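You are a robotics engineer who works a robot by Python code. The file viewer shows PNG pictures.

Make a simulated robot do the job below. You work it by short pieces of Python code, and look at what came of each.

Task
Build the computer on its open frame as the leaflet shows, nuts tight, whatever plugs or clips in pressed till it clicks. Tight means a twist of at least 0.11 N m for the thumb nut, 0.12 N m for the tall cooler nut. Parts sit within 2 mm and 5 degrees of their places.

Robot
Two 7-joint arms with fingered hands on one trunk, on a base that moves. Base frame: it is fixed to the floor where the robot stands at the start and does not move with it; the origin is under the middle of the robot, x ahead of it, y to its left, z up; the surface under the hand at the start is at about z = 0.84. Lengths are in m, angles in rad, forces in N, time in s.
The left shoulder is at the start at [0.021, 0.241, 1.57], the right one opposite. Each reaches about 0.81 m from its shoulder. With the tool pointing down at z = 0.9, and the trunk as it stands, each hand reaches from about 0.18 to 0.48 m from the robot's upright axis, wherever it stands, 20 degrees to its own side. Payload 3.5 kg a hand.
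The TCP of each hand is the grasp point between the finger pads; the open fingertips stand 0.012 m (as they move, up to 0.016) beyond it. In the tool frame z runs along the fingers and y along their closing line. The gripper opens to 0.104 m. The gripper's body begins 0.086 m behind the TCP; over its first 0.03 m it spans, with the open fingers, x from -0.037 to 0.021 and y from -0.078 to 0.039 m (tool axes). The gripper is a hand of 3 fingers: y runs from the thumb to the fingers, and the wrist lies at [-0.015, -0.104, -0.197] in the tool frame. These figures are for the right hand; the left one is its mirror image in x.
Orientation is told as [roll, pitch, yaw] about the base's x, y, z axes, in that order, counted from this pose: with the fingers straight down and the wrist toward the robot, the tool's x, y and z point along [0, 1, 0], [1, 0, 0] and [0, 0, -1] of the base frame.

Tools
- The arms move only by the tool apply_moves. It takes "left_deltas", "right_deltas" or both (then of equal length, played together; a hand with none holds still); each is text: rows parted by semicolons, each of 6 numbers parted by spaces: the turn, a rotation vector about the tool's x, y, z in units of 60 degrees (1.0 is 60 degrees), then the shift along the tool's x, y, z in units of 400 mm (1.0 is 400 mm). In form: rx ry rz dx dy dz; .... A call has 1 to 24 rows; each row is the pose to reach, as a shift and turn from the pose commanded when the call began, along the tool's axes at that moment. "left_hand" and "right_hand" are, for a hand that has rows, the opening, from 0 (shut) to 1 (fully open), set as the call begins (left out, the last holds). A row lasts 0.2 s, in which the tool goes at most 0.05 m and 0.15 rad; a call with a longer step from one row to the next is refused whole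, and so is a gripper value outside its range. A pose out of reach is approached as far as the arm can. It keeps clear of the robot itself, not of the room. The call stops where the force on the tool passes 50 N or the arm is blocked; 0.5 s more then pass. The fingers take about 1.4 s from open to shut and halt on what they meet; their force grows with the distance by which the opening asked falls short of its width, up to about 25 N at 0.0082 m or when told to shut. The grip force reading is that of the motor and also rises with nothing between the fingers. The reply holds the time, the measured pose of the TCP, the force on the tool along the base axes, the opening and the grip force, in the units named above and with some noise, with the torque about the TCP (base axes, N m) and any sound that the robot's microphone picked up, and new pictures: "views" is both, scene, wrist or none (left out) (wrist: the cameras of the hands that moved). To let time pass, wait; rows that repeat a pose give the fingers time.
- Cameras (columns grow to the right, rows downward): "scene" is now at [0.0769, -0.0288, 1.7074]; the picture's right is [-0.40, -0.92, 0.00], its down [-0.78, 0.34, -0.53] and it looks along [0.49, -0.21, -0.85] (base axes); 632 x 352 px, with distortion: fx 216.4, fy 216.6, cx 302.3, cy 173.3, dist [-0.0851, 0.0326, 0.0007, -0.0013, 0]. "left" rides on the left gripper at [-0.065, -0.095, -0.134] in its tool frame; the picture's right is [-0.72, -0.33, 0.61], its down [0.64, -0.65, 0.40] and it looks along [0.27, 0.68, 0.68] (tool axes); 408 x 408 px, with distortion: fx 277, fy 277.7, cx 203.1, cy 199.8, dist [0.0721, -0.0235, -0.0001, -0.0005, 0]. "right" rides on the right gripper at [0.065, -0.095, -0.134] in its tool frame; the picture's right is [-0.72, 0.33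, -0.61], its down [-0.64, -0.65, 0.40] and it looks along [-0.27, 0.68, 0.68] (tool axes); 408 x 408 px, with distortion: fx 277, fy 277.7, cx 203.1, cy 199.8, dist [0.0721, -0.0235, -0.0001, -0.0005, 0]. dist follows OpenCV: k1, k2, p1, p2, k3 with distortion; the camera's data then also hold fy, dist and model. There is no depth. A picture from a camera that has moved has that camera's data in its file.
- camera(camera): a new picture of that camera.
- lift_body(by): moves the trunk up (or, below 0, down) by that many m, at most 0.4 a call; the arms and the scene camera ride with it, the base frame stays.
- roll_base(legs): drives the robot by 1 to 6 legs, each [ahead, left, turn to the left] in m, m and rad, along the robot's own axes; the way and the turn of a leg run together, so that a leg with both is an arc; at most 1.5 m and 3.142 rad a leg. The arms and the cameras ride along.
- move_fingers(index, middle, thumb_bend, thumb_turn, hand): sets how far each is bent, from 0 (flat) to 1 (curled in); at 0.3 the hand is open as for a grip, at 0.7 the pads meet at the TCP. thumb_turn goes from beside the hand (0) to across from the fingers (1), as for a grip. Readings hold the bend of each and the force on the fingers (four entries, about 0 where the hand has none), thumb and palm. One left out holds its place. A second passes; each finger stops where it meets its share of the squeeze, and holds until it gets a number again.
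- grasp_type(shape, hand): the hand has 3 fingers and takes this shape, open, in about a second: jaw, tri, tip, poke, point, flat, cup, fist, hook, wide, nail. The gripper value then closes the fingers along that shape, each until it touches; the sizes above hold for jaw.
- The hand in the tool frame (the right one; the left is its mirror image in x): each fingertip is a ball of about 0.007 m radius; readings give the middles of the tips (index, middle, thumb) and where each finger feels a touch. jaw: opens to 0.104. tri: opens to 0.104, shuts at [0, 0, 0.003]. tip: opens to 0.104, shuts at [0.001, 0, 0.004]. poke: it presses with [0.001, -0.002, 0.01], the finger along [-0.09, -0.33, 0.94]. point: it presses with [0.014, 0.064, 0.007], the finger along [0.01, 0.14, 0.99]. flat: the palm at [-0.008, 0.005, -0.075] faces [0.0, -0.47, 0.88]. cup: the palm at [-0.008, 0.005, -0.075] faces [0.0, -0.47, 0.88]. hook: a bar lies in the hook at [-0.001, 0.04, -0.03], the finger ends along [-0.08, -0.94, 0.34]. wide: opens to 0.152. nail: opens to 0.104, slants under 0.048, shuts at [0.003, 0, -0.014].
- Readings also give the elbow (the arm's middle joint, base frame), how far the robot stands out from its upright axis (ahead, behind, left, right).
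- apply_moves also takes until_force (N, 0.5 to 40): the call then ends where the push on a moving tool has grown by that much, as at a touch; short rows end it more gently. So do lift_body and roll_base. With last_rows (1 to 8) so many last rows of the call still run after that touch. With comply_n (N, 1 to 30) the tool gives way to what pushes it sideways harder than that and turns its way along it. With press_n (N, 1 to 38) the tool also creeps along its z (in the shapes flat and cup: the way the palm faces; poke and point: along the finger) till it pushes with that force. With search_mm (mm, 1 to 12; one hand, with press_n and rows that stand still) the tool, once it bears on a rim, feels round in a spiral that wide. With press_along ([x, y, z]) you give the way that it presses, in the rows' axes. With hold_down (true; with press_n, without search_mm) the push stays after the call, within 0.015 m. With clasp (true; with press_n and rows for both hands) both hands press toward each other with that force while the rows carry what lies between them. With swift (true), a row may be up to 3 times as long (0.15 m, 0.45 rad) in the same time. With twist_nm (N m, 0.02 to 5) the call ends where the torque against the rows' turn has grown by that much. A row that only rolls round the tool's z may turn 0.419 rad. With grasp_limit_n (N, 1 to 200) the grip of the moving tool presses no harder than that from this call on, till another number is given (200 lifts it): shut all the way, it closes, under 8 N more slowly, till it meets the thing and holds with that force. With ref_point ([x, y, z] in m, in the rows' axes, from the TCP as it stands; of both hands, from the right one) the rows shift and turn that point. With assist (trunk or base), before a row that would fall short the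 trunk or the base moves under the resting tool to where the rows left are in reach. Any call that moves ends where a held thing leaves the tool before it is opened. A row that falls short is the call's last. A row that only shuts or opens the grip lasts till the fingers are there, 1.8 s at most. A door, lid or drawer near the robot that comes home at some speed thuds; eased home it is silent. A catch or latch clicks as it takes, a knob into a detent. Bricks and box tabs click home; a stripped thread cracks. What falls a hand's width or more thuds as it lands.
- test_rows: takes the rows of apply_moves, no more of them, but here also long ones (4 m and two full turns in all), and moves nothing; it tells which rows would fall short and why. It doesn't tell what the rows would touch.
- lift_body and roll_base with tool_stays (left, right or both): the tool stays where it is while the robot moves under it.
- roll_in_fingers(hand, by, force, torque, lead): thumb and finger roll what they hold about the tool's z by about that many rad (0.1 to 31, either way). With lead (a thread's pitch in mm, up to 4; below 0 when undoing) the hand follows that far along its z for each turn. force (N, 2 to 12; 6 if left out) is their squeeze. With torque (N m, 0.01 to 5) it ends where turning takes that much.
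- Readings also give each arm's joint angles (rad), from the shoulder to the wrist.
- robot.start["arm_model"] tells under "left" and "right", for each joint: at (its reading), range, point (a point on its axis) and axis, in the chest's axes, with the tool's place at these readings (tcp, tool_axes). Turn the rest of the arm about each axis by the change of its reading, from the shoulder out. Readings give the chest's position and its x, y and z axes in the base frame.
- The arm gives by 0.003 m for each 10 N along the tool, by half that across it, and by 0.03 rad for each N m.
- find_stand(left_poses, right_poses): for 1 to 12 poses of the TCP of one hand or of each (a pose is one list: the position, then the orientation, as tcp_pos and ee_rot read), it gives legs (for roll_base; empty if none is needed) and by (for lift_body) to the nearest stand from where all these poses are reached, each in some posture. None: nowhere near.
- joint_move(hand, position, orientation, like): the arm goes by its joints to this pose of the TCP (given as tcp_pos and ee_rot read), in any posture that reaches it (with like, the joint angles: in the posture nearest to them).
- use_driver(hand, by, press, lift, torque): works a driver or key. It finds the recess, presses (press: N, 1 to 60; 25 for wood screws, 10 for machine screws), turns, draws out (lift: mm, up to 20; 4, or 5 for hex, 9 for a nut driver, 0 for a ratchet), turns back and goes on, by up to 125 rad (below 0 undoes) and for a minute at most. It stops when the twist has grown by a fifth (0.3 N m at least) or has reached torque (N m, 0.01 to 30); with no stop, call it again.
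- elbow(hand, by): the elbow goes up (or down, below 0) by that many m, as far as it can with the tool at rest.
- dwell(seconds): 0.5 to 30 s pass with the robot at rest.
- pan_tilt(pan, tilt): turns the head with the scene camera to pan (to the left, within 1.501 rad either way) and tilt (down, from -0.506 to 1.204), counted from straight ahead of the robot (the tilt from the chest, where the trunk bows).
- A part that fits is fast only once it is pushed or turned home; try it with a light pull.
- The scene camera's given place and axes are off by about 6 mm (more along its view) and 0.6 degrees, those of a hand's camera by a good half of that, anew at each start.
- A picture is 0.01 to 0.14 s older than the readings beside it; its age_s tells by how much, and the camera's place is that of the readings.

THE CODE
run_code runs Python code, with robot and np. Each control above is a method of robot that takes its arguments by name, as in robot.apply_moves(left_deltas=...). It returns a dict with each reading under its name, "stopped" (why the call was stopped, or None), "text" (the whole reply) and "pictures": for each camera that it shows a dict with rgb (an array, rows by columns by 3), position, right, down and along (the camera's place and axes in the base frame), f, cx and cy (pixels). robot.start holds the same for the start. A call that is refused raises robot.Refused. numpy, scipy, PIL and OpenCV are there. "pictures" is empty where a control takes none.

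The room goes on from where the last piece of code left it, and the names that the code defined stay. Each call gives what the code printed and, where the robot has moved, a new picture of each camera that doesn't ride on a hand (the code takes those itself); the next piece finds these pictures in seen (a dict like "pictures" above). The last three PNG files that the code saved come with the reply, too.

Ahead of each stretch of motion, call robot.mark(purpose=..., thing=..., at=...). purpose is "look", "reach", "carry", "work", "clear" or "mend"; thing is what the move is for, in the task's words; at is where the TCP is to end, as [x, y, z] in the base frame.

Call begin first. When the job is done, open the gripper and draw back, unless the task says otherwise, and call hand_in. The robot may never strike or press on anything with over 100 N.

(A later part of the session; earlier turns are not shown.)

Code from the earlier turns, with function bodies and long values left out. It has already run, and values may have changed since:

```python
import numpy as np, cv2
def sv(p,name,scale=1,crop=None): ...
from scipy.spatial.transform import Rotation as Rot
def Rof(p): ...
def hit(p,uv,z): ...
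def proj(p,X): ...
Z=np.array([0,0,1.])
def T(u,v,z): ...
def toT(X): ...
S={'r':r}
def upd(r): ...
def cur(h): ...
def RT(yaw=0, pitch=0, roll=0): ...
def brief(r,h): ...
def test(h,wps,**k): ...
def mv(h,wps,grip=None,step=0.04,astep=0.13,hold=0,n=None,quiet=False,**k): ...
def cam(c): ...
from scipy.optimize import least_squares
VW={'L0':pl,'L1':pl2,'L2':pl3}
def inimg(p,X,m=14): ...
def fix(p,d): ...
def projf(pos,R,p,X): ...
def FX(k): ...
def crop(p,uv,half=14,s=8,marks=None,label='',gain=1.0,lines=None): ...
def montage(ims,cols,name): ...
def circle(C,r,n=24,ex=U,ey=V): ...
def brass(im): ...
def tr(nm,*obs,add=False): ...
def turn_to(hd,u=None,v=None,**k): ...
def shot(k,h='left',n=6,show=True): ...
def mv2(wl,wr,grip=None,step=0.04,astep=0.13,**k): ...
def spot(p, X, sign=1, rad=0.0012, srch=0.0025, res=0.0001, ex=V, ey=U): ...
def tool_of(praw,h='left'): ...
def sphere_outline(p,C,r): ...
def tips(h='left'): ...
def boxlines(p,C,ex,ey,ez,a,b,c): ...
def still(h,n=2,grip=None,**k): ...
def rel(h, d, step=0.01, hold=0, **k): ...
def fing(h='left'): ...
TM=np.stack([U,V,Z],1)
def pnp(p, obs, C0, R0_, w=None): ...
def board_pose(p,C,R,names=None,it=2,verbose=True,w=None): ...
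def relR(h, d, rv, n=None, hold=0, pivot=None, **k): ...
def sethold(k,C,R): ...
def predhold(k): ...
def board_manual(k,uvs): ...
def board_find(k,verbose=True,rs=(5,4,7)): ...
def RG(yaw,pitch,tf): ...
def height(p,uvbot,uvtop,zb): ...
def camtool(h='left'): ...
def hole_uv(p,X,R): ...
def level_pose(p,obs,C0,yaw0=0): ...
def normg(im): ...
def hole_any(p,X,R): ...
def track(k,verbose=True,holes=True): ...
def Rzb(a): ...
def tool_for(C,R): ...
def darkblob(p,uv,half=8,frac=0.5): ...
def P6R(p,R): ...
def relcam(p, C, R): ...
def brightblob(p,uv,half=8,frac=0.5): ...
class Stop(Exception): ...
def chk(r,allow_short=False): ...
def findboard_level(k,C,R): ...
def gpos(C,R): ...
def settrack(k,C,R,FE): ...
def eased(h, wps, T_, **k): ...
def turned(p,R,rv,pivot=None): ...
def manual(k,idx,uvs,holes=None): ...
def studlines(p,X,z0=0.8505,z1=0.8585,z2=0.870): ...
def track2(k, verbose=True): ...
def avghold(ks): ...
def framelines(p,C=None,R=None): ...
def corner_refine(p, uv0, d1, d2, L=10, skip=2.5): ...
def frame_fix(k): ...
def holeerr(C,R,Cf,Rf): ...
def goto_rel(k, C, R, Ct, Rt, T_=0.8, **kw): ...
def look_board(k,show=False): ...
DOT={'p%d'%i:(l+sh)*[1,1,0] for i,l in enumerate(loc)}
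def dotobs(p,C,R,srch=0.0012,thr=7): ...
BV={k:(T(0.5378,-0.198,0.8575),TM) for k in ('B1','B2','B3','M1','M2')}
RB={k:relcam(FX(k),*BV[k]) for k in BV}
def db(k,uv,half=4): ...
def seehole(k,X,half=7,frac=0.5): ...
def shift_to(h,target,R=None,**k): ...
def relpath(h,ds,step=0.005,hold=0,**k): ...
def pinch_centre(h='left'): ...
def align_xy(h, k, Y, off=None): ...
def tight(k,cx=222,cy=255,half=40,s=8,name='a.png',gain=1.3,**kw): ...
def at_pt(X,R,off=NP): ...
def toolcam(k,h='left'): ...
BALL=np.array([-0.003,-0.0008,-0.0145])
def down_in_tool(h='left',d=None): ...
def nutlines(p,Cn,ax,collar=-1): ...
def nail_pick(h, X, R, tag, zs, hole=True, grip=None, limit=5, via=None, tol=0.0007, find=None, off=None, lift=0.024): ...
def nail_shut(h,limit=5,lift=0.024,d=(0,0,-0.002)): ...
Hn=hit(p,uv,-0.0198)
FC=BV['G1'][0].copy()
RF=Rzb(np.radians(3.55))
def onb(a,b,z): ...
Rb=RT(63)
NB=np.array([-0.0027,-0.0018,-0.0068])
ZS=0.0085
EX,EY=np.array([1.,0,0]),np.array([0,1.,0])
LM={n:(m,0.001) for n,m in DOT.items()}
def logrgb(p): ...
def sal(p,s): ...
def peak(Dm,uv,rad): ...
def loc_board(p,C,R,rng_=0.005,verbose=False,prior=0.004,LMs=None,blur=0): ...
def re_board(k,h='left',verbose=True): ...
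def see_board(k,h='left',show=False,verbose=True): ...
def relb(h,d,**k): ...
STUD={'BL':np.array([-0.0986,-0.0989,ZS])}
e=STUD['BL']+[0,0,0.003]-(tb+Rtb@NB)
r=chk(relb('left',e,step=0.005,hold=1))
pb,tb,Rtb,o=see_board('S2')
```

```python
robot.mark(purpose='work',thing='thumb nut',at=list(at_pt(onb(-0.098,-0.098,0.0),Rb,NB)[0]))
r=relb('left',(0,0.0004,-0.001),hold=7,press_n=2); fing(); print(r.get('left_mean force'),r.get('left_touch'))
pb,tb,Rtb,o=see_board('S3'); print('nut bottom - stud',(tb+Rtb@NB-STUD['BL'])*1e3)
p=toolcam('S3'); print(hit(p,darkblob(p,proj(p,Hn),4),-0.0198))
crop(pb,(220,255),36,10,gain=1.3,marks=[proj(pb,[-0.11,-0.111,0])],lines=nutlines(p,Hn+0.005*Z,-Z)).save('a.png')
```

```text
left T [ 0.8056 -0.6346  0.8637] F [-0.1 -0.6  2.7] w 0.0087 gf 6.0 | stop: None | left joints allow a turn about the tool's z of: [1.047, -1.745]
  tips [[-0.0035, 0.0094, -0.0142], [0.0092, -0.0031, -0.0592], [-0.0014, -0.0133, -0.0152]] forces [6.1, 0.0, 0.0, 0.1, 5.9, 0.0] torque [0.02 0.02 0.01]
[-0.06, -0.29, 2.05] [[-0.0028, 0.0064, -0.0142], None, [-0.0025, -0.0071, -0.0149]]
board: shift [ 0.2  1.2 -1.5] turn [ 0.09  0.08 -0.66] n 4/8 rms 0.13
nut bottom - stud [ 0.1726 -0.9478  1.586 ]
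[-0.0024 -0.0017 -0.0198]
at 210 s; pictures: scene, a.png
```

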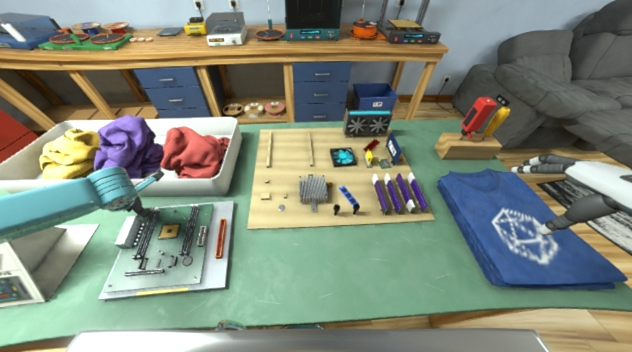

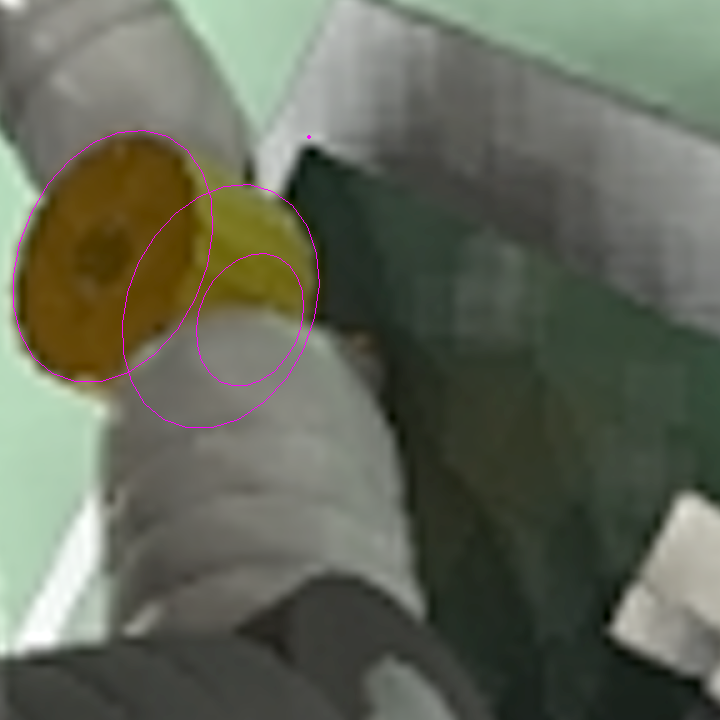

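```python
def nutstate(k,st,h='left'):
    pb,tb,Rtb,o=see_board(k,h,verbose=False); p=toolcam(k,h); Hh=hit(p,darkblob(p,proj(p,Hn),4),Hn[2])
    pt,Rt=tool_of(VW[k],h)
    print(k,'n',len(o),'top in tool',(Hh*1e3).round(1),'top-stud',((tb+Rtb@Hh-STUD[st])*1e3).round(1),'raw tool',(toT(pt)*1e3).round(1),'F',S['r'].get(h+'_mean force'))
    return crop(pb,proj(p,Hn+[0,0,0.008]),30,10,gain=1.4,lines=nutlines(p,Hh+0.005*Z,-Z)[:2])
r=relb('left',(0,0.0013,0),hold=5,press_n=2); fing()
im=nutstate('S4','BL'); im.save('a.png')
```

```text
left T [ 0.8042 -0.6323  0.8609] F [ 0.9  1.5 -0.6] w 0.0085 gf 5.9 | stop: None | left joints allow a turn about the tool's z of: [1.047, -1.745]
  tips [[-0.0035, 0.0094, -0.0142], [0.0088, -0.0015, -0.0596], [-0.0014, -0.0133, -0.0152]] forces [5.3, 0.1, 0.1, 0.1, 7.2, 0.1] torque [-0.04  0.05  0.  ]
S4 n 6 top in tool [ -2.7  -2.9 -19.8] top-stud [-0.   2.9 13.2] raw tool [ 806.8 -631.6  861.1] F [0.19, 0.11, 0.37]
at 212 s; pictures: scene, a.png
```

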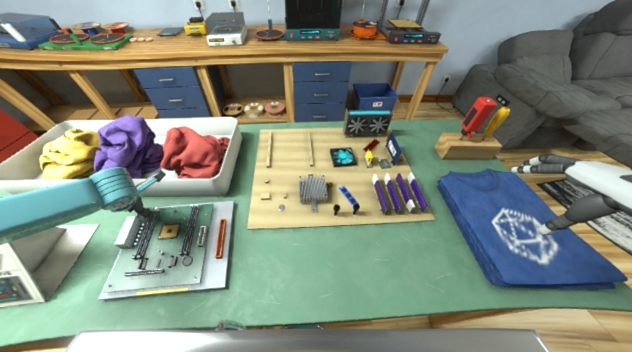

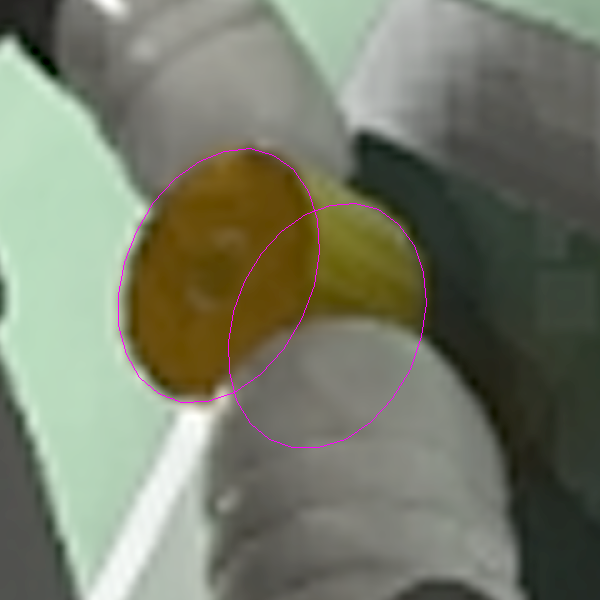

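```python
r=still('left',6,press_n=2); fing(); print(r.get('left_touch'))
im=nutstate('S5','BL')
pb=RB['S5']; montage([im,crop(pb,proj(pb,STUD['BL']),30,10,gain=1.6,lines=[proj(pb,circle(STUD['BL']*[1,1,0]+[0,0,z],0.0015,24,EX,EY)) for z in (0,ZS)]+nutlines(pb,STUD['BL']+[0,0,0.006],np.array([0,0,1.])))],2,'a.png')
```

```text
left T [ 0.8056 -0.6322  0.8585] F [1.4 3.  2.7] w 0.0085 gf 6.2 | stop: None | left joints allow a turn about the tool's z of: [1.047, -1.745]
  tips [[-0.0036, 0.0101, -0.0139], [0.0093, -0.0031, -0.059], [-0.0041, -0.0138, -0.0149]] forces [5.6, 0.1, 0.0, 0.1, 9.0, 0.0] torque [-0.05  0.03 -0.01]
[[-0.003, 0.005, -0.0141], None, [-0.0023, -0.0091, -0.0145]]
S5 n 6 top in tool [ -2.9  -3.2 -19.8] top-stud [ 0.1  3.2 11.2] raw tool [ 806.7 -633.6  858.3] F [1.72, 2.11, 0.86]
at 213 s; pictures: scene, a.png
```

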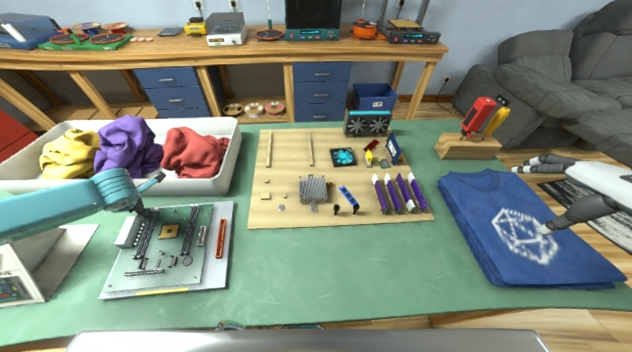

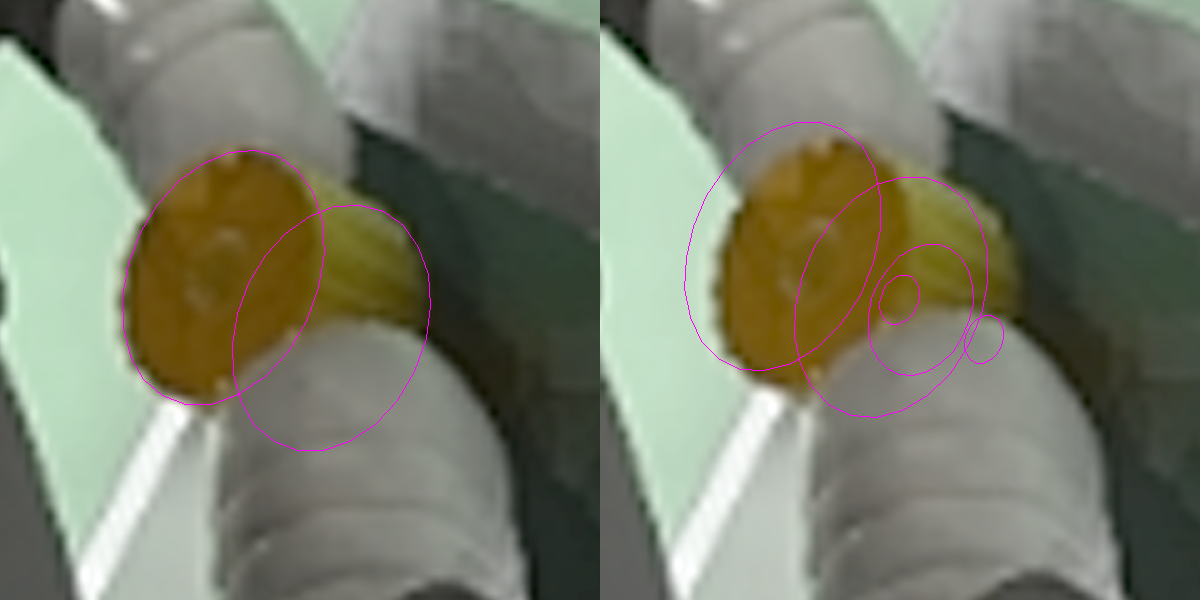

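```python
r=rel('left',(0.0004,0.0012,0),hold=2); print(r.get('left_mean force')); fing()
def roll(h,**k):
    r=upd(robot.roll_in_fingers(hand=h,**k)); brief(r,h); fing(h); print('  t',r['time']); return r
r=roll('left',by=12.5,lead=0.3,torque=0.15)
im=nutstate('S6','BL')
pb=RB['S6']; montage([im,crop(pb,proj(pb,STUD['BL']),30,10,gain=1.6,lines=nutlines(pb,STUD['BL']*[1,1,0]+[0,0,0.008],np.array([0,0,1.])))],2,'a.png')
```

```text
left T [ 0.8056 -0.632   0.8585] F [-0.4  1.1  2.4] w 0.0086 gf 6.1 | stop: None | left joints allow a turn about the tool's z of: [1.047, -1.745]
[0.95, 1.15, 2.01]
  tips [[-0.0036, 0.0101, -0.0139], [0.0093, -0.0031, -0.059], [-0.0041, -0.0138, -0.0149]] forces [6.5, 0.0, 0.0, 0.0, 7.4, 0.0] torque [ 0.02  0.02 -0.01]
left T [ 0.8061 -0.6325  0.8581] F [-0.6 -0.5  1.2] w 0.015 gf 0.0 | stop: None | fingers rolled: 12.479 / strokes: 23
  tips [[-0.0032, 0.0141, -0.0123], [0.0084, -0.0032, -0.051], [-0.0035, -0.0162, -0.0147]] forces [0.0, 0.1, 0.0, 0.1, 1.1, 0.1] torque [ 0.03  0.01 -0.02]
  t 259.5
S6 n 6 top in tool [ -2.1  -0.8 -19.8] top-stud [-0.6  1.  10.4] raw tool [ 805.8 -631.8  857. ] F None
at 260 s; pictures: scene, a.png
```

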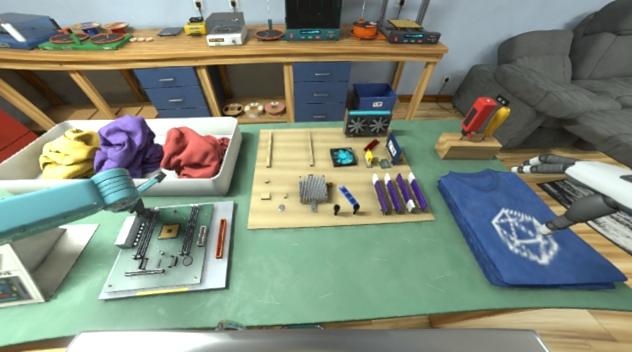

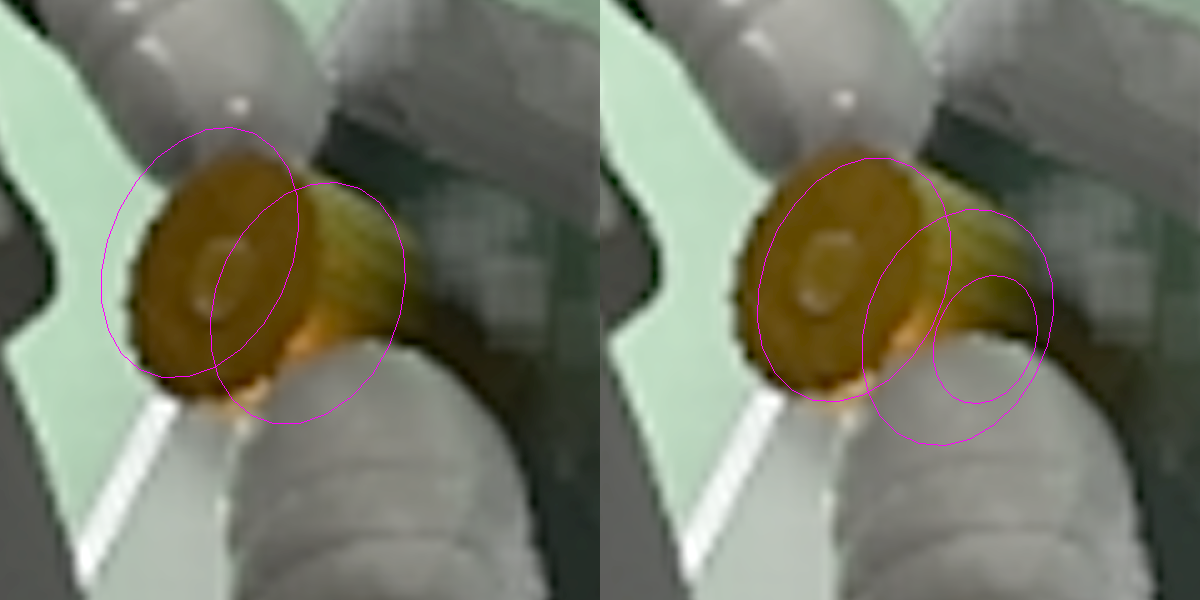

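```python
import inspect
c=shot('N1a','left')
s=robot.camera(camera='scene')
print(type(s), s.keys() if hasattr(s,'keys') else '')
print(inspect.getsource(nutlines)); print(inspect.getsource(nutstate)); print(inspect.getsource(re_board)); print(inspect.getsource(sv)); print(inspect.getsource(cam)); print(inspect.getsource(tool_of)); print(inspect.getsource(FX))
print([k for k in VW])
```

```text
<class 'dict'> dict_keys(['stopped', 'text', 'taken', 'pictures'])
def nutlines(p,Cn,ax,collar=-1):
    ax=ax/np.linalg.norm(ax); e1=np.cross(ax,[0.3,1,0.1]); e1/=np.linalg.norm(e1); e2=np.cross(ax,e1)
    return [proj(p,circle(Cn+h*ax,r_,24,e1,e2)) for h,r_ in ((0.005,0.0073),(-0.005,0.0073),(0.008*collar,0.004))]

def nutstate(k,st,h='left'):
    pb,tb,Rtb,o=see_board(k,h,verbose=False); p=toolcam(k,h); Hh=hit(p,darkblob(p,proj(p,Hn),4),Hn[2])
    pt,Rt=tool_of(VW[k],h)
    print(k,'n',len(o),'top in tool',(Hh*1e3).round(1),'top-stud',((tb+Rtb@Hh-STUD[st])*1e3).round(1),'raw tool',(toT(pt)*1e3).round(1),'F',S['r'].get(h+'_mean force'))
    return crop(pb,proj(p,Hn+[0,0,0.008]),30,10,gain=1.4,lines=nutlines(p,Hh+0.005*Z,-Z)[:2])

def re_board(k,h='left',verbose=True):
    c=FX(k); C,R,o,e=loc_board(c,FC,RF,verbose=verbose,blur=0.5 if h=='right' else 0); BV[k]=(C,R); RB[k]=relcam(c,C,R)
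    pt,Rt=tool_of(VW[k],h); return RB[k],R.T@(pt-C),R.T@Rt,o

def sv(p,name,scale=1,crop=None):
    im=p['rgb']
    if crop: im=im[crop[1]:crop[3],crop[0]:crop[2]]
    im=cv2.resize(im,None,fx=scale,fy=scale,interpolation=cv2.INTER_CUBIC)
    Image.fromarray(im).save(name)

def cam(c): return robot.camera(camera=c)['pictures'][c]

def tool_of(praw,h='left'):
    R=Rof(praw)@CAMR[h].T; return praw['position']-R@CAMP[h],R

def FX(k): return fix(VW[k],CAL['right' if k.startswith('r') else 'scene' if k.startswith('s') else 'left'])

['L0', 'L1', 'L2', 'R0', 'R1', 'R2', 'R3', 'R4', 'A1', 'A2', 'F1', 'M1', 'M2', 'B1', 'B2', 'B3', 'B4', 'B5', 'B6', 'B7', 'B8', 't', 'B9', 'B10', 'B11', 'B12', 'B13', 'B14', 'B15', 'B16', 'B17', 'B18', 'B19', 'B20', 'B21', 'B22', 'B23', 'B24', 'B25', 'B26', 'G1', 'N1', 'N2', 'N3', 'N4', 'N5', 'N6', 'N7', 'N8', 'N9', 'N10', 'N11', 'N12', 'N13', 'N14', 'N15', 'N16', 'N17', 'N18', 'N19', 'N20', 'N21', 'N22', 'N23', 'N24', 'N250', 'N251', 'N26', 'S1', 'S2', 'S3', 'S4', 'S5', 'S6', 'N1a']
at 260 s; pictures: l.png
```

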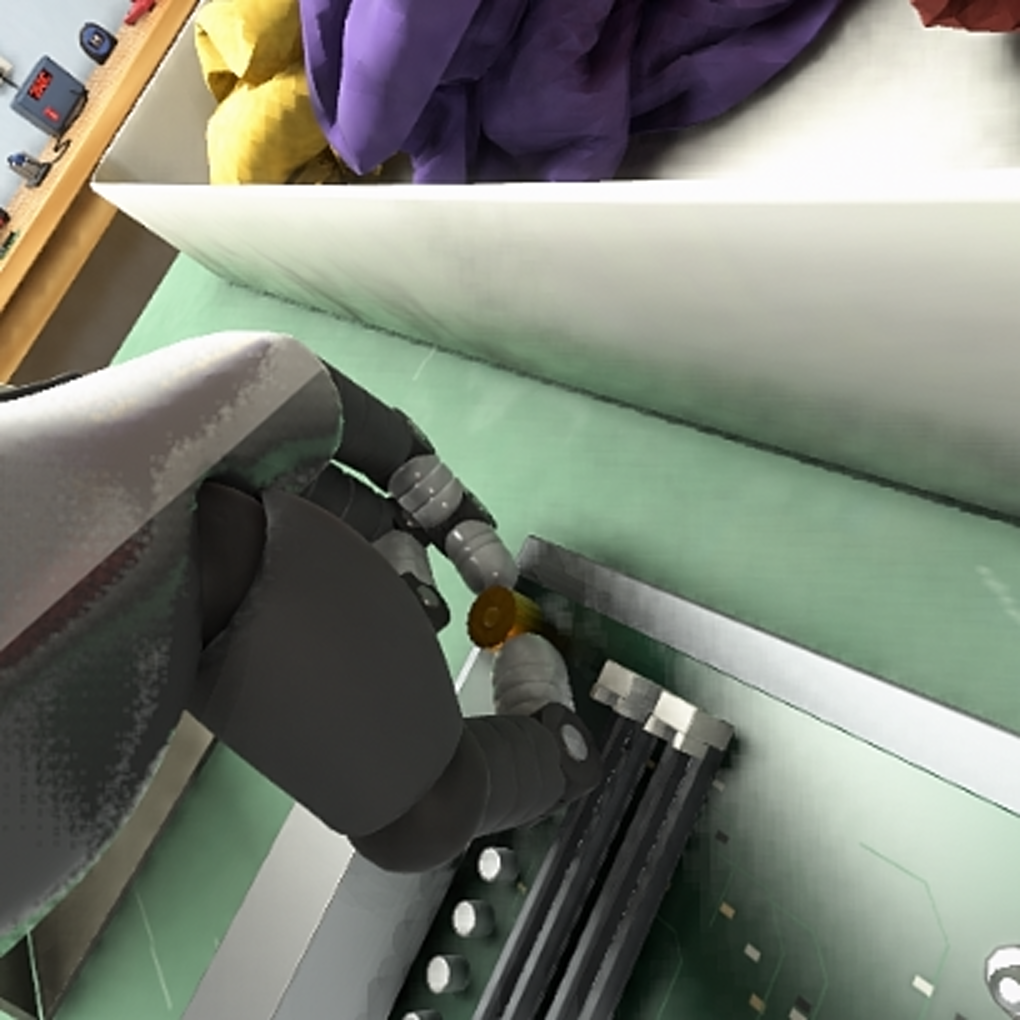

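```python
def nuth(k,st,h='left',guess=0.015,new=True):
    if new: shot(k,h,show=False)
    pb,tb,Rtb,o=re_board(k,h,verbose=False)
    S0=np.array([STUD[st][0],STUD[st][1],0.])
    ims=[]
    for z in (0.013,0.015,0.017):
        ims.append(crop(pb,proj(pb,S0+[0,0,0.009]),24,7,gain=1.6,lines=nutlines(pb,S0+[0,0,z-0.005],Z),label='%.0f'%(z*1e3)))
    ims.append(crop(pb,proj(pb,S0+[0,0,0.009]),24,7,gain=1.8))
    print(k,len(o),'tool',(tb*1e3).round(1))
    return ims
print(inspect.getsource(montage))
ims=nuth('N1a','BL',new=False)
montage(ims,'m.png',2) if True else None
```

```text
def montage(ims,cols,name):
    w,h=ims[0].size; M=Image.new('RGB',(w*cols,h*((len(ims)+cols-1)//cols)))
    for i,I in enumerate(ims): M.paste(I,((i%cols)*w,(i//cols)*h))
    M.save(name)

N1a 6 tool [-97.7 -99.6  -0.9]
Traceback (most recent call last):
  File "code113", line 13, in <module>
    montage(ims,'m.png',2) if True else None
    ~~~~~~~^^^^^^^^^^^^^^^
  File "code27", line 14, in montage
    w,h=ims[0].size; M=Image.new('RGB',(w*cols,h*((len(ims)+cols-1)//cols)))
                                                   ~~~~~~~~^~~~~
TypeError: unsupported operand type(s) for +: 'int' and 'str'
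at 260 s; pictures: none, as the robot has not moved
```

```python
montage(ims,2,'m.png')
```

```text
at 260 s; pictures: m.png
```

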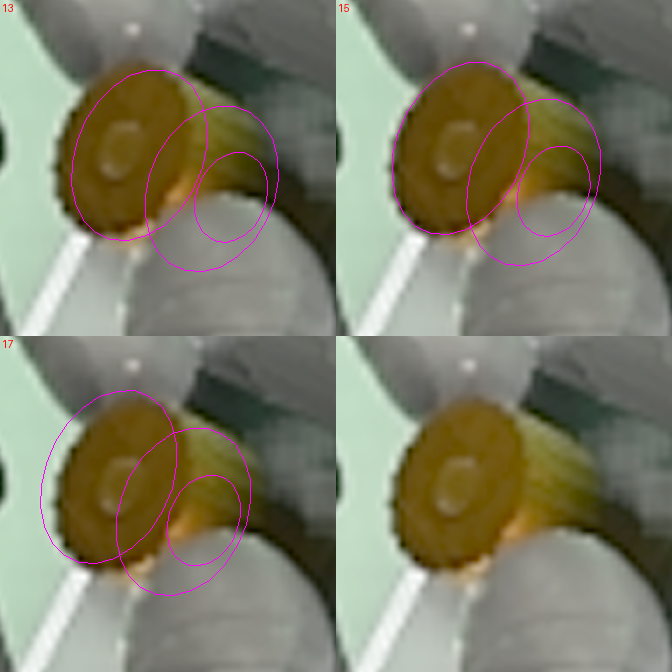

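```python
robot.mark(purpose='work',thing='thumb nut',at=[float(x) for x in cur('left')[0]])
r=roll('left',by=16,lead=0.1,torque=0.15)
print(r['text'])
montage(nuth('N1b','BL'),2,'m.png')
```

```text
left T [ 0.7984 -0.6215  0.8562] F [0.5 1.9 0. ] w 0.0245 gf 0.1 | stop: it turns too hard, or the strokes slip, at about 0.07 N m | fingers rolled: 10.053 / strokes: 17 / stopped: it turns too hard, or the strokes slip, at about 0.07 N m
  tips [[-0.0015, 0.019, -0.0142], [0.0095, -0.0044, -0.0472], [-0.0019, -0.0189, -0.0157]] forces [0.0, 0.1, 0.1, 0.0, 2.8, 0.1] torque [-0.11  0.02  0.13]
  t 337.7
time: 337.7
left_tcp_pos: [0.5454, -0.8522, 0.8562]
left_ee_rot: [0.002, 0.008, 3.008]
left_wrist_force: [1.1, 1.6, 0.0]
left_mean force: [0.02, 1.76, 0.4]
left_ft_torque: [-0.1, 0.06, 0.13]
left_gripper_width: 0.0245
left_finger_force: 0.1
left_shape: nail
left_bend: [0.71, 0.93, 0.5, 1.0]
left_finger forces: [0.0, 0.1, 0.1, 0.0, 2.8, 0.1]
left_fingertips: [[-0.0015, 0.019, -0.0142], [0.0095, -0.0044, -0.0472], [-0.0019, -0.0189, -0.0157]]
left_touch: [-, -, [0.0083, -0.0418, -0.0371]]
left_joint angles: [0.806, 1.408, -1.269, 1.822, 0.614, -0.684, 1.161]
left_elbow: [0.8225, -1.0429, 1.1936]
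right_tcp_pos: [0.9737, -0.0587, 1.0704]
right_ee_rot: [-0.005, -0.35, 2.76]
right_wrist_force: [-0.1, -0.5, -0.4]
right_mean force: [0.19, -0.22, -0.07]
right_ft_torque: [0.0, 0.0, 0.02]
right_gripper_width: 0.1036
right_finger_force: 0.1
right_shape: jaw
right_bend: [0.3, 0.3, 0.3, 0.97]
right_finger forces: [0.0, 0.0, 0.1, 0.1, 0.1, 0.1]
right_fingertips: [[0.0058, 0.0581, 0.0033], [-0.0106, 0.0592, 0.0039], [0.0001, -0.0589, 0.0026]]
right_joint angles: [-0.62, 0.754, 1.065, 2.485, 1.133, -1.133, 0.168]
right_elbow: [1.3636, -0.1861, 1.0824]
trunk travel left (down, up): [-0.341, 0.413]
robot x, y, heading: [1.1254, -0.5905, 2.759]
stands out: [0.504, 0.24, 0.596, 0.537]
chest position: [1.0959, -0.5765, 1.246]
chest axes: [[-0.9226, 0.3735, -0.097], [-0.3753, -0.9269, 0.0003], [-0.0898, 0.0366, 0.9953]]
head pan, tilt: [-0.002, 0.85]
fingers rolled: 10.053
strokes: 17
stopped: it turns too hard, or the strokes slip, at about 0.07 N m
N1b 9 tool [-109.   -83.7   -4.4]
at 338 s; pictures: scene, m.png
```

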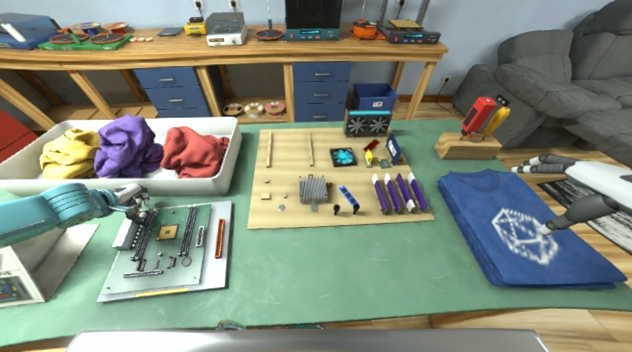

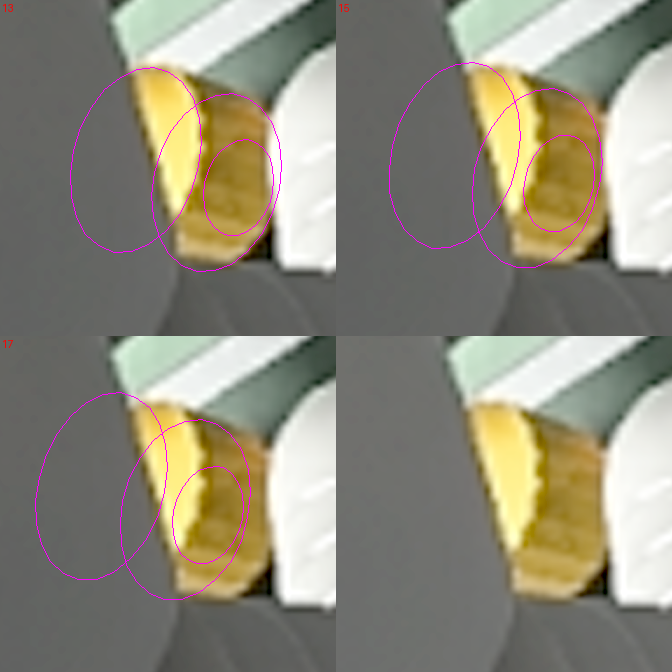

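```python
c=FX('N1b'); sv(VW['N1b'],'l.png',2.5)
pb,tb,Rtb,o=re_board('N1b'); print(tb*1e3, Rtb.round(3))
print('tips in board',((np.array(S['r']['left_fingertips'])@Rtb.T+tb)*1e3).round(1))
print('touch in board',((np.array([0.0083,-0.0418,-0.0371])@Rtb.T+tb)*1e3).round(1))
print('board',toT(BV['N1b'][0]), np.degrees(np.arctan2(*toT(BV['N1b'][1][:,0])[[1,0]])))
print('board',toT(BV['N1a'][0]), np.degrees(np.arctan2(*toT(BV['N1a'][1][:,0])[[1,0]])))
print(toT(FC))
```

```text
board: shift [ 4.5 -4.9 -2. ] turn [1.06 0.62 0.63] n 9/12 rms 0.36
[-109.0306  -83.7223   -4.421 ] [[ 0.134 -0.991  0.022]
 [-0.991 -0.135 -0.019]
 [ 0.022 -0.019 -1.   ]]
tips in board [[-128.4  -84.5    9.4]
 [-104.4  -91.6   43.1]
 [ -90.9  -79.    11.6]]
touch in board [-67.3 -85.6  33.6]
board [ 0.9001 -0.5308  0.8596] 4.186787689498044
board [ 0.8983 -0.5273  0.8579] 2.9589713140427754
[ 0.8966 -0.5274  0.8614]
at 338 s; pictures: l.png
```

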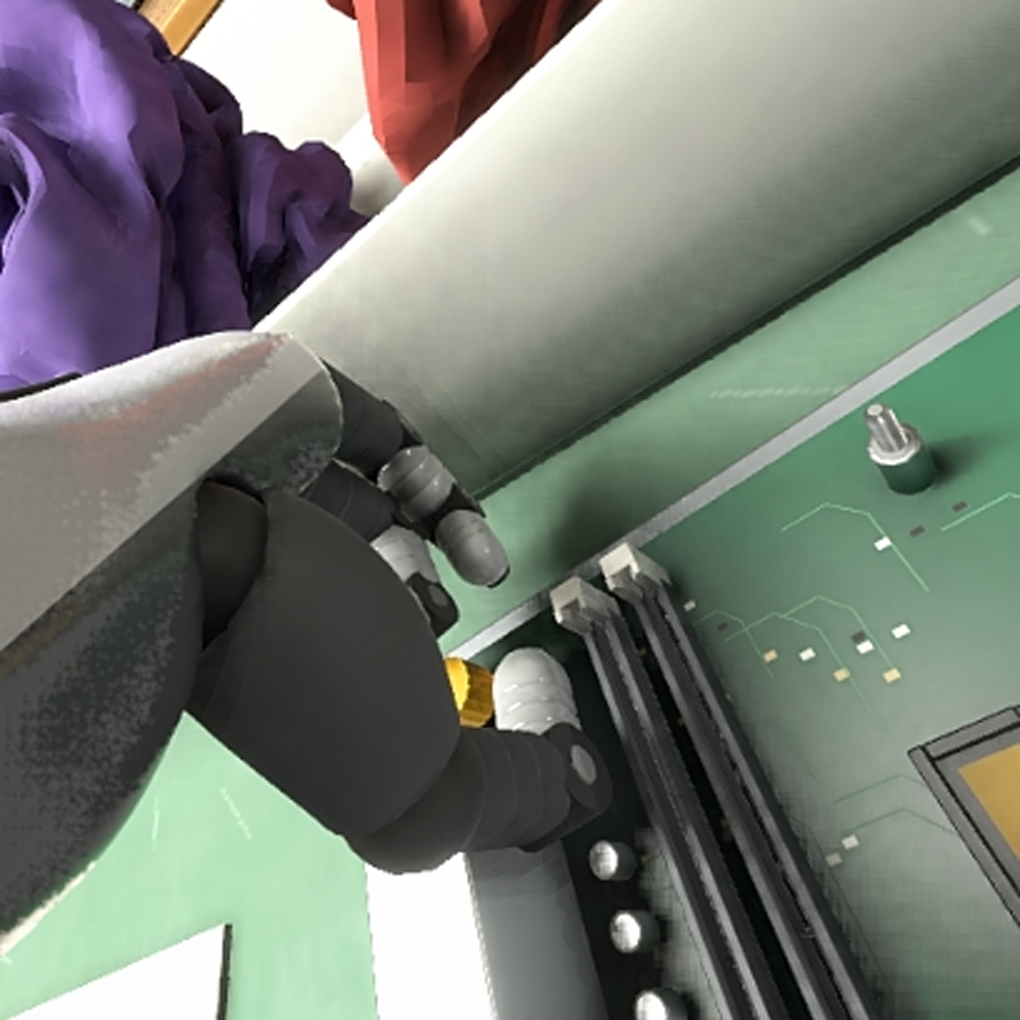

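```python
am=robot.start['arm_model']['left']
print([ (np.round(j['range'],2).tolist()) for j in am['joints']] if 'joints' in am else am)
p,R=cur('left')
Xs=T(0.806,-0.6325,0.858)+RT(63)@BALL
print('stud in commanded coords',toT(Xs), toT(onb(-.0986,-.0989,0)))
w=[(p+T(0,0.004,0.008),R),(p+T(0.002,0.002,0.035),R),(Xs*[1,1,0]+0.91*Z,RT(95))]
test('left',w)
test('left',w+[(Xs*[1,1,0]+0.873*Z,RT(95)),(Xs*[1,1,0]+0.873*Z,RT(50))])
```

```text
{'at': [0.28047, -0.07121, -1.08106, 1.69768, -0.35535, -1.57935, 1.04353], 'range': [[-1.15192, 2.96706], [-0.40143, 2.56563], [-2.56563, 2.56563], [0.03491, 2.51327], [-2.86234, 2.86234], [-2.00713, 2.00713], [-3.00197, 3.00197]], 'point': [[0.02, 0.1735, 0.0], [0.02, 0.2405, 0.0], [0.045, 0.2341, -0.0867], [0.1157, 0.1938, -0.2836], [0.1605, 0.1116, -0.2826], [0.2355, -0.052, -0.2239], [0.2686, -0.052, -0.2677]], 'axis': [[0.0, -1.0, 0.0], [0.9609, 0.0, 0.2767], [-0.276, 0.0711, 0.9585], [-0.8573, -0.4692, -0.2121], [-0.3962, 0.8642, -0.3103], [-0.6893, -0.5032, -0.5212], [-0.6031, -0.0001, 0.7976]], 'slides': [False, False, False, False, False, False, False], 'tcp': [0.3402, -0.0671, -0.4209], 'tool_axes': [[-0.0001, 1.0, 0.0], [1.0, 0.0001, 0.0016], [0.0016, 0.0, -1.0]]}
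stud in commanded coords [ 0.8037 -0.6304  0.8725] [ 0.8043 -0.6322  0.8614]
test left 13 every row is in reach
left fingertips at the last pose, as now bent (base frame): [[0.539, -0.881, 0.923], [0.555, -0.862, 0.956], [0.549, -0.844, 0.925]]
test left 20 every row is in reach
left fingertips at the last pose, as now bent (base frame): [[0.528, -0.871, 0.886], [0.554, -0.869, 0.919], [0.562, -0.852, 0.888]]
at 338 s; pictures: scene
```

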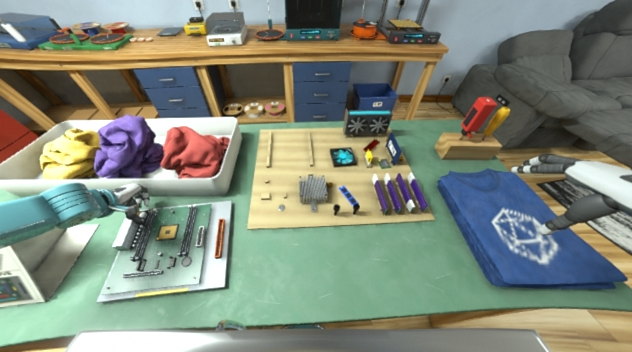

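```python
NB_=Xs*[1,1,0]
robot.mark(purpose='mend',thing='thumb nut',at=[float(x) for x in NB_+0.874*Z])
chk(mv('left',w,step=0.015))
r=upd(robot.grasp_type(shape='tip',hand='left')); fing('left')
r=chk(mv('left',[(NB_+0.897*Z,RT(95))],grip=0.26,step=0.003,hold=2)); fing('left')
shot('N1c'); pb,tb,Rtb,o=re_board('N1c'); print(tb*1e3); print('tips',((np.array(S['r']['left_fingertips'])@Rtb.T+tb)*1e3).round(1))
```

```text
left T [ 0.8018 -0.6313  0.9088] F [-0.6  0.5 -0.3] w 0.0238 gf 0.1 | stop: None | left joints allow a turn about the tool's z of: [1.745, -1.047]
   err mm [-1.8 -0.9 -1.2] deg 0.33
  tips [[0.0009, 0.0562, 0.0031], [0.0095, -0.0044, -0.0472], [-0.0012, -0.058, 0.0023]] forces [0.1, 0.0, 0.1, 0.0, 0.0, 0.0] torque [-0.04  0.01 -0.02]
left T [ 0.8034 -0.6318  0.8982] F [0.2 0.5 0. ] w 0.0336 gf 2.6 | stop: None | left joints allow a turn about the tool's z of: [1.745, -1.047]
   err mm [-0.3 -1.4  1.2] deg 0.3
  tips [[-0.0008, 0.0221, 0.0036], [0.0091, -0.0031, -0.0478], [-0.0004, -0.0244, 0.0033]] forces [0.0, 0.1, 0.1, 0.1, 0.0, 0.1] torque [0.02 0.01 0.06]
board: shift [ 5.9 -4.3 -1.1] turn [-0.07  0.15  0.89] n 7/9 rms 0.24
[-104.1557  -93.9028   38.0878]
tips [[-104.7 -116.    34.3]
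 [ -95.2  -91.1   85.9]
 [-104.8  -69.5   35. ]]
at 344 s; pictures: scene, l.png
```

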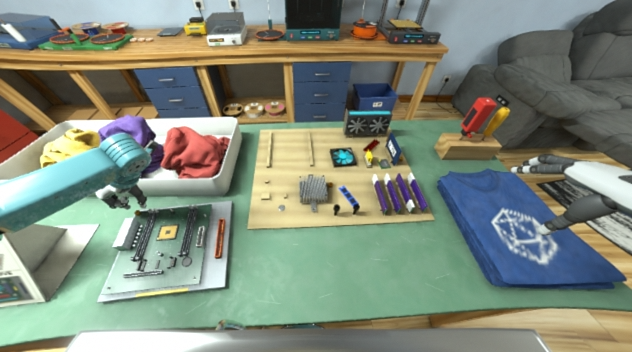

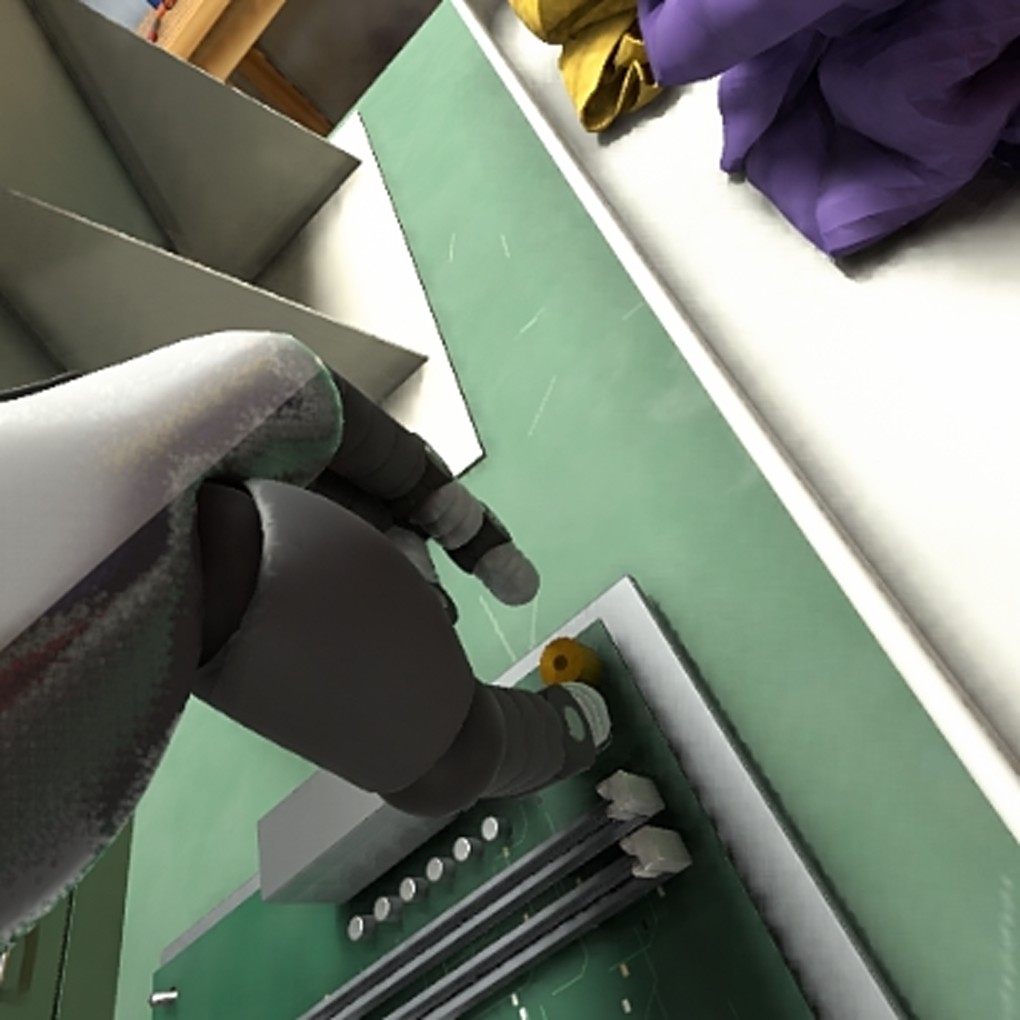

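```python
def hole_b(k,st,z=0.013,rad=4):
    pb=RB[k]; uv=darkblob(pb,proj(pb,np.array([*STUD[st][:2],z])),rad); return hit(pb,uv,z),uv
Hb,uv=hole_b('N1c','BL'); print(Hb*1e3)
c=FX('N1c'); Y=hit(c,uv,0.8604+0.013); print(toT(Y), align_xy('left','N1c',Y,[0,0,0.003])*1e3)
print(toT(BV['N1c'][0]))
montage(nuth('N1c','BL',new=False),2,'m.png')
```

```text
[-97.7019 -98.1556  13.    ]
[ 0.8105 -0.6354  0.8734] [  6.6003  -3.6788 -21.9033]
[ 0.9004 -0.5301  0.8598]
N1c 7 tool [-104.2  -93.9   38.1]
at 344 s; pictures: m.png
```

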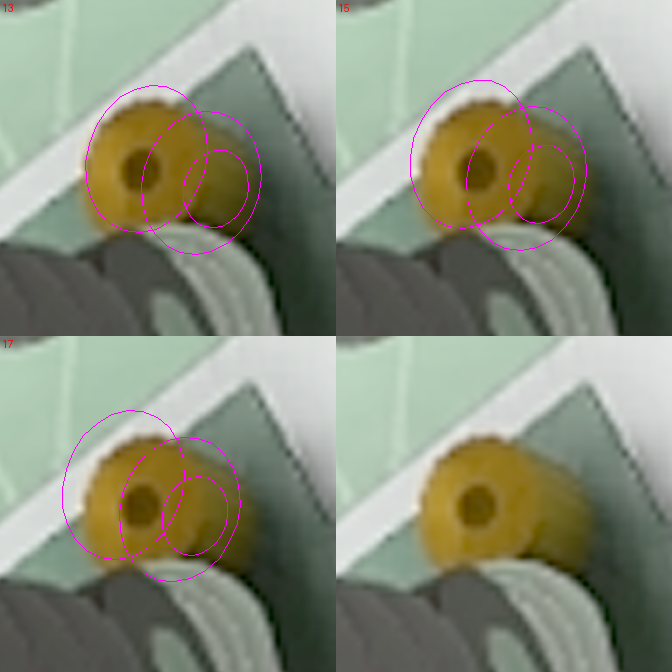

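```python
p,R=cur('left'); pt,Rt=tool_of(VW['N1c'],'left'); print(toT(pt-p)*1e3)
P1=p+T(0.0066,-0.0037,0)
r=mv('left',[(P1-0.010*Z,RT(95)),(P1-0.0255*Z,RT(95))],grip=0.22,step=0.005,hold=1,until_force=3); fing('left'); print(r['left_touch'])
shot('N1d'); pb,tb,Rtb,o=re_board('N1d'); print(tb*1e3); print('tips',((np.array(S['r']['left_fingertips'])@Rtb.T+tb)*1e3).round(1))
```

```text
[0.5231 0.104  0.1033]
left T [ 0.8097 -0.6363  0.8755] F [ 0.4 -0.2  0.1] w 0.0224 gf 0.1 | stop: stopped in row 7 (left hand): the force on the tool changed by as much as was asked; the commanded pose now lies on the row's line, as far along as the tool got | left joints allow a turn about the tool's z of: [1.745, -1.047] / stopped in row 7 (left hand): the force on the tool changed by as much as was asked; the commanded pose now lies on the row's line, as far along as the tool got
   err mm [-0.4 -0.8  2.8] deg 0.3
  tips [[-0.0002, 0.0177, 0.0042], [0.0092, -0.0044, -0.047], [-0.0007, -0.0193, 0.0024]] forces [0.1, 0.0, 0.0, 0.0, 0.6, 0.0] torque [-0.03 -0.    0.01]
[None, None, [-0.003, -0.0233, 0.0116]]
board: shift [ 4.5 -2.7 -0.3] turn [-0.03  0.21  0.36] n 5/9 rms 0.23
[-95.7205 -99.0335  13.723 ]
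tips [[ -95.6 -116.7    9.4]
 [ -86.7  -94.8   60.8]
 [ -96.8  -79.7   11.5]]
at 346 s; pictures: scene, l.png
```

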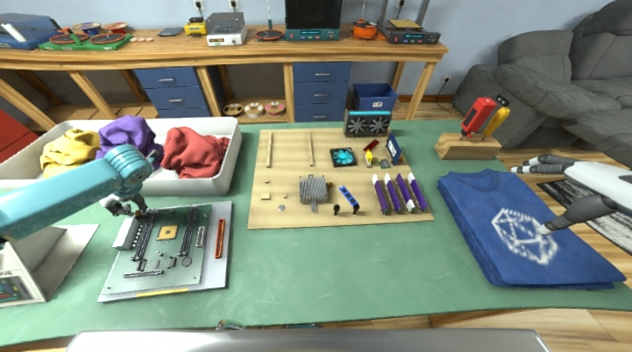

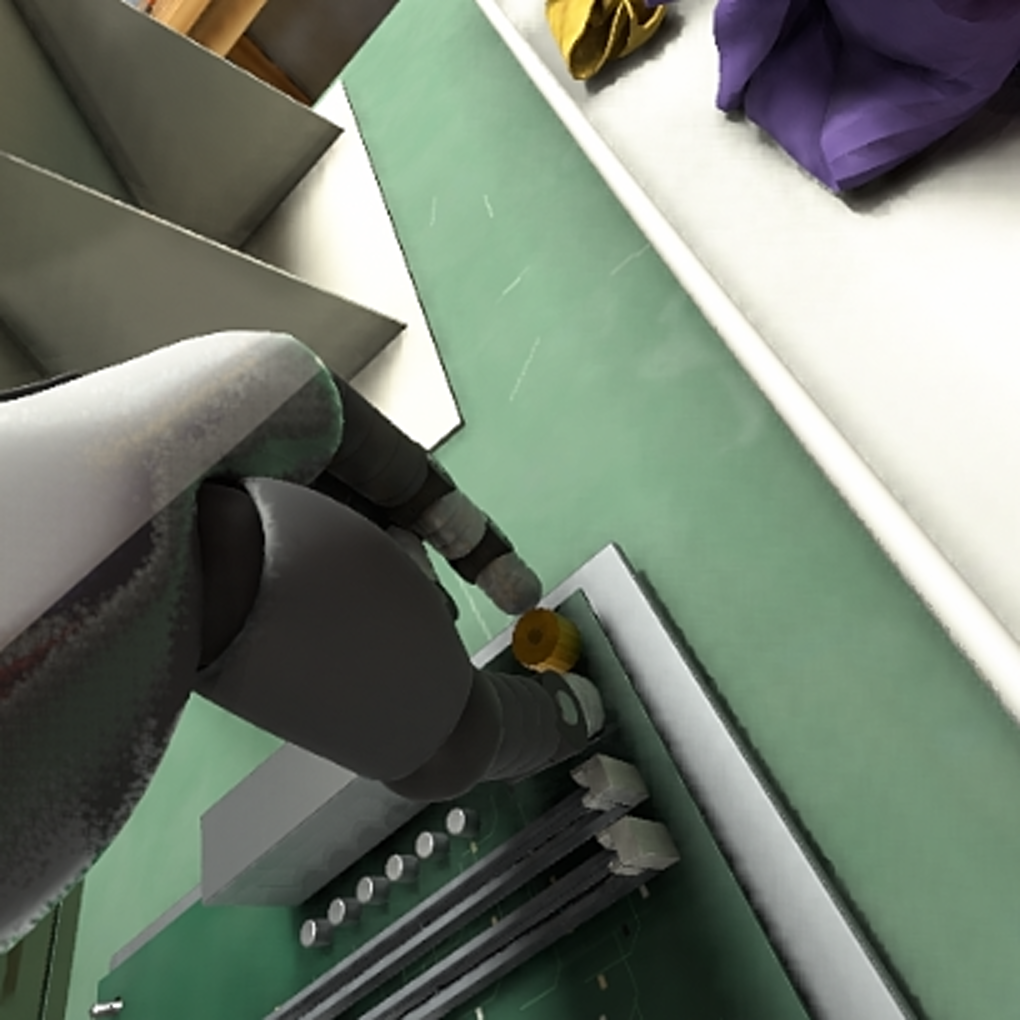

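```python
pc=toolcam('N1d','left')
for zt in (-0.0014,0.0007):
    uv=darkblob(pc,proj(pc,np.array([-0.001,0,zt])),4); print(zt,uv,hit(pc,uv,zt)*1e3)
print(hole_b('N1d','BL')[0]*1e3)
Hh=hit(pc,uv,-0.0005)
montage([crop(pc,uv,30,10,gain=1.5,lines=nutlines(pc,Hh+0.005*Z,-Z)[:2]+[sphere_outline(pc,np.array(t),0.007) for t in np.array(S['r']['left_fingertips'])[[0,2]]])],1,'m.png')
```

```text
-0.0014 [213.0634 254.1022] [-1.8894 -1.7046 -1.4   ]
0.0007 [213.5778 254.2564] [-1.172  -0.5568  0.7   ]
[-97.1315 -98.6404  13.    ]
at 346 s; pictures: m.png
```

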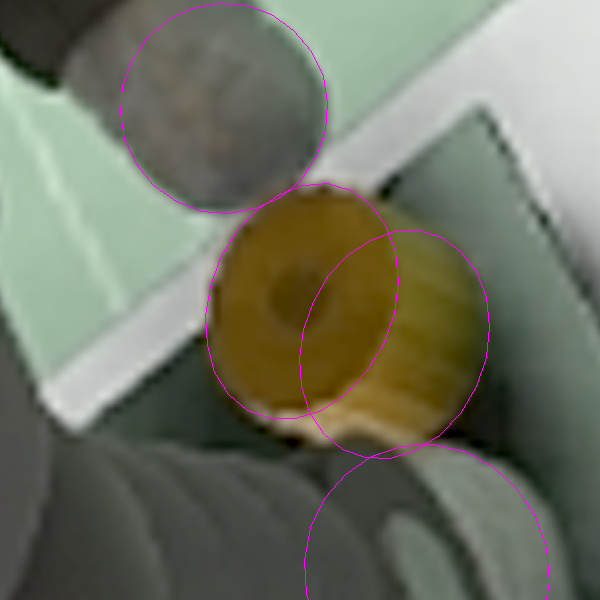

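```python
def rows(h,L,grip=None,**k):
    # L: rows of (rotvec deg, shift m) in tool axes
    a={h+'_deltas':';'.join(' '.join('%.6f'%x for x in list(np.array(r_[:3])/60.)+list(np.array(r_[3:])/0.4)) for r_ in L)}
    if grip is not None: a[h+'_hand']=grip
    r=upd(robot.apply_moves(**a,**k)); brief(r,h); return r
def tq(h='left'):
    r=S['r']; p,R=cur(h); return (R.T@np.array(r[h+'_ft_torque'])).round(3)
robot.mark(purpose='work',thing='thumb nut',at=[float(x) for x in cur('left')[0]])
r=rows('left',[(0,0,0,-0.001,0,-0.0004)]*5,grip=0.0,grasp_limit_n=20); fing('left'); print(r['left_touch'],tq())
r=rows('left',[(0,0,3*(i+1),0,0,0) for i in range(5)]+[(0,0,15,0,0,0)],twist_nm=0.16,ref_point=[-0.0005,-0.001,0]); fing('left'); print(r['left_touch'],tq(),r['left_ee_rot'])
```

```text
left T [ 0.8087 -0.636   0.8739] F [-0.8 -0.3  0.5] w 0.0091 gf 20.2 | stop: None | left joints allow a turn about the tool's z of: [1.745, -1.222]
  tips [[-0.0011, 0.0112, 0.0038], [0.0083, -0.0029, -0.0523], [0.0007, -0.0123, 0.0029]] forces [18.0, 0.0, 0.0, 0.1, 18.0, 0.0] torque [-0.03  0.02 -0.03]
[[0.0008, 0.0069, 0.0042], None, [0.0005, -0.0085, 0.0026]] [-0.027 -0.024  0.03 ]
left T [ 0.8112 -0.635   0.8742] F [ 3.3 -0.1  0.6] w 0.0095 gf 20.4 | stop: None | left joints allow a turn about the tool's z of: [1.396, -1.396]
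  tips [[-0.0011, 0.0112, 0.0038], [0.0085, -0.0031, -0.0572], [-0.0013, -0.012, 0.0021]] forces [18.0, 0.0, 0.1, 0.1, 18.7, 0.1] torque [-0.03 -0.04  0.04]
[[-0.0004, 0.0073, 0.0038], None, [-0.0029, -0.0067, 0.0014]] [-0.02   0.046 -0.04 ] [-0.001, 0.001, -2.084]
at 348 s; pictures: scene
```

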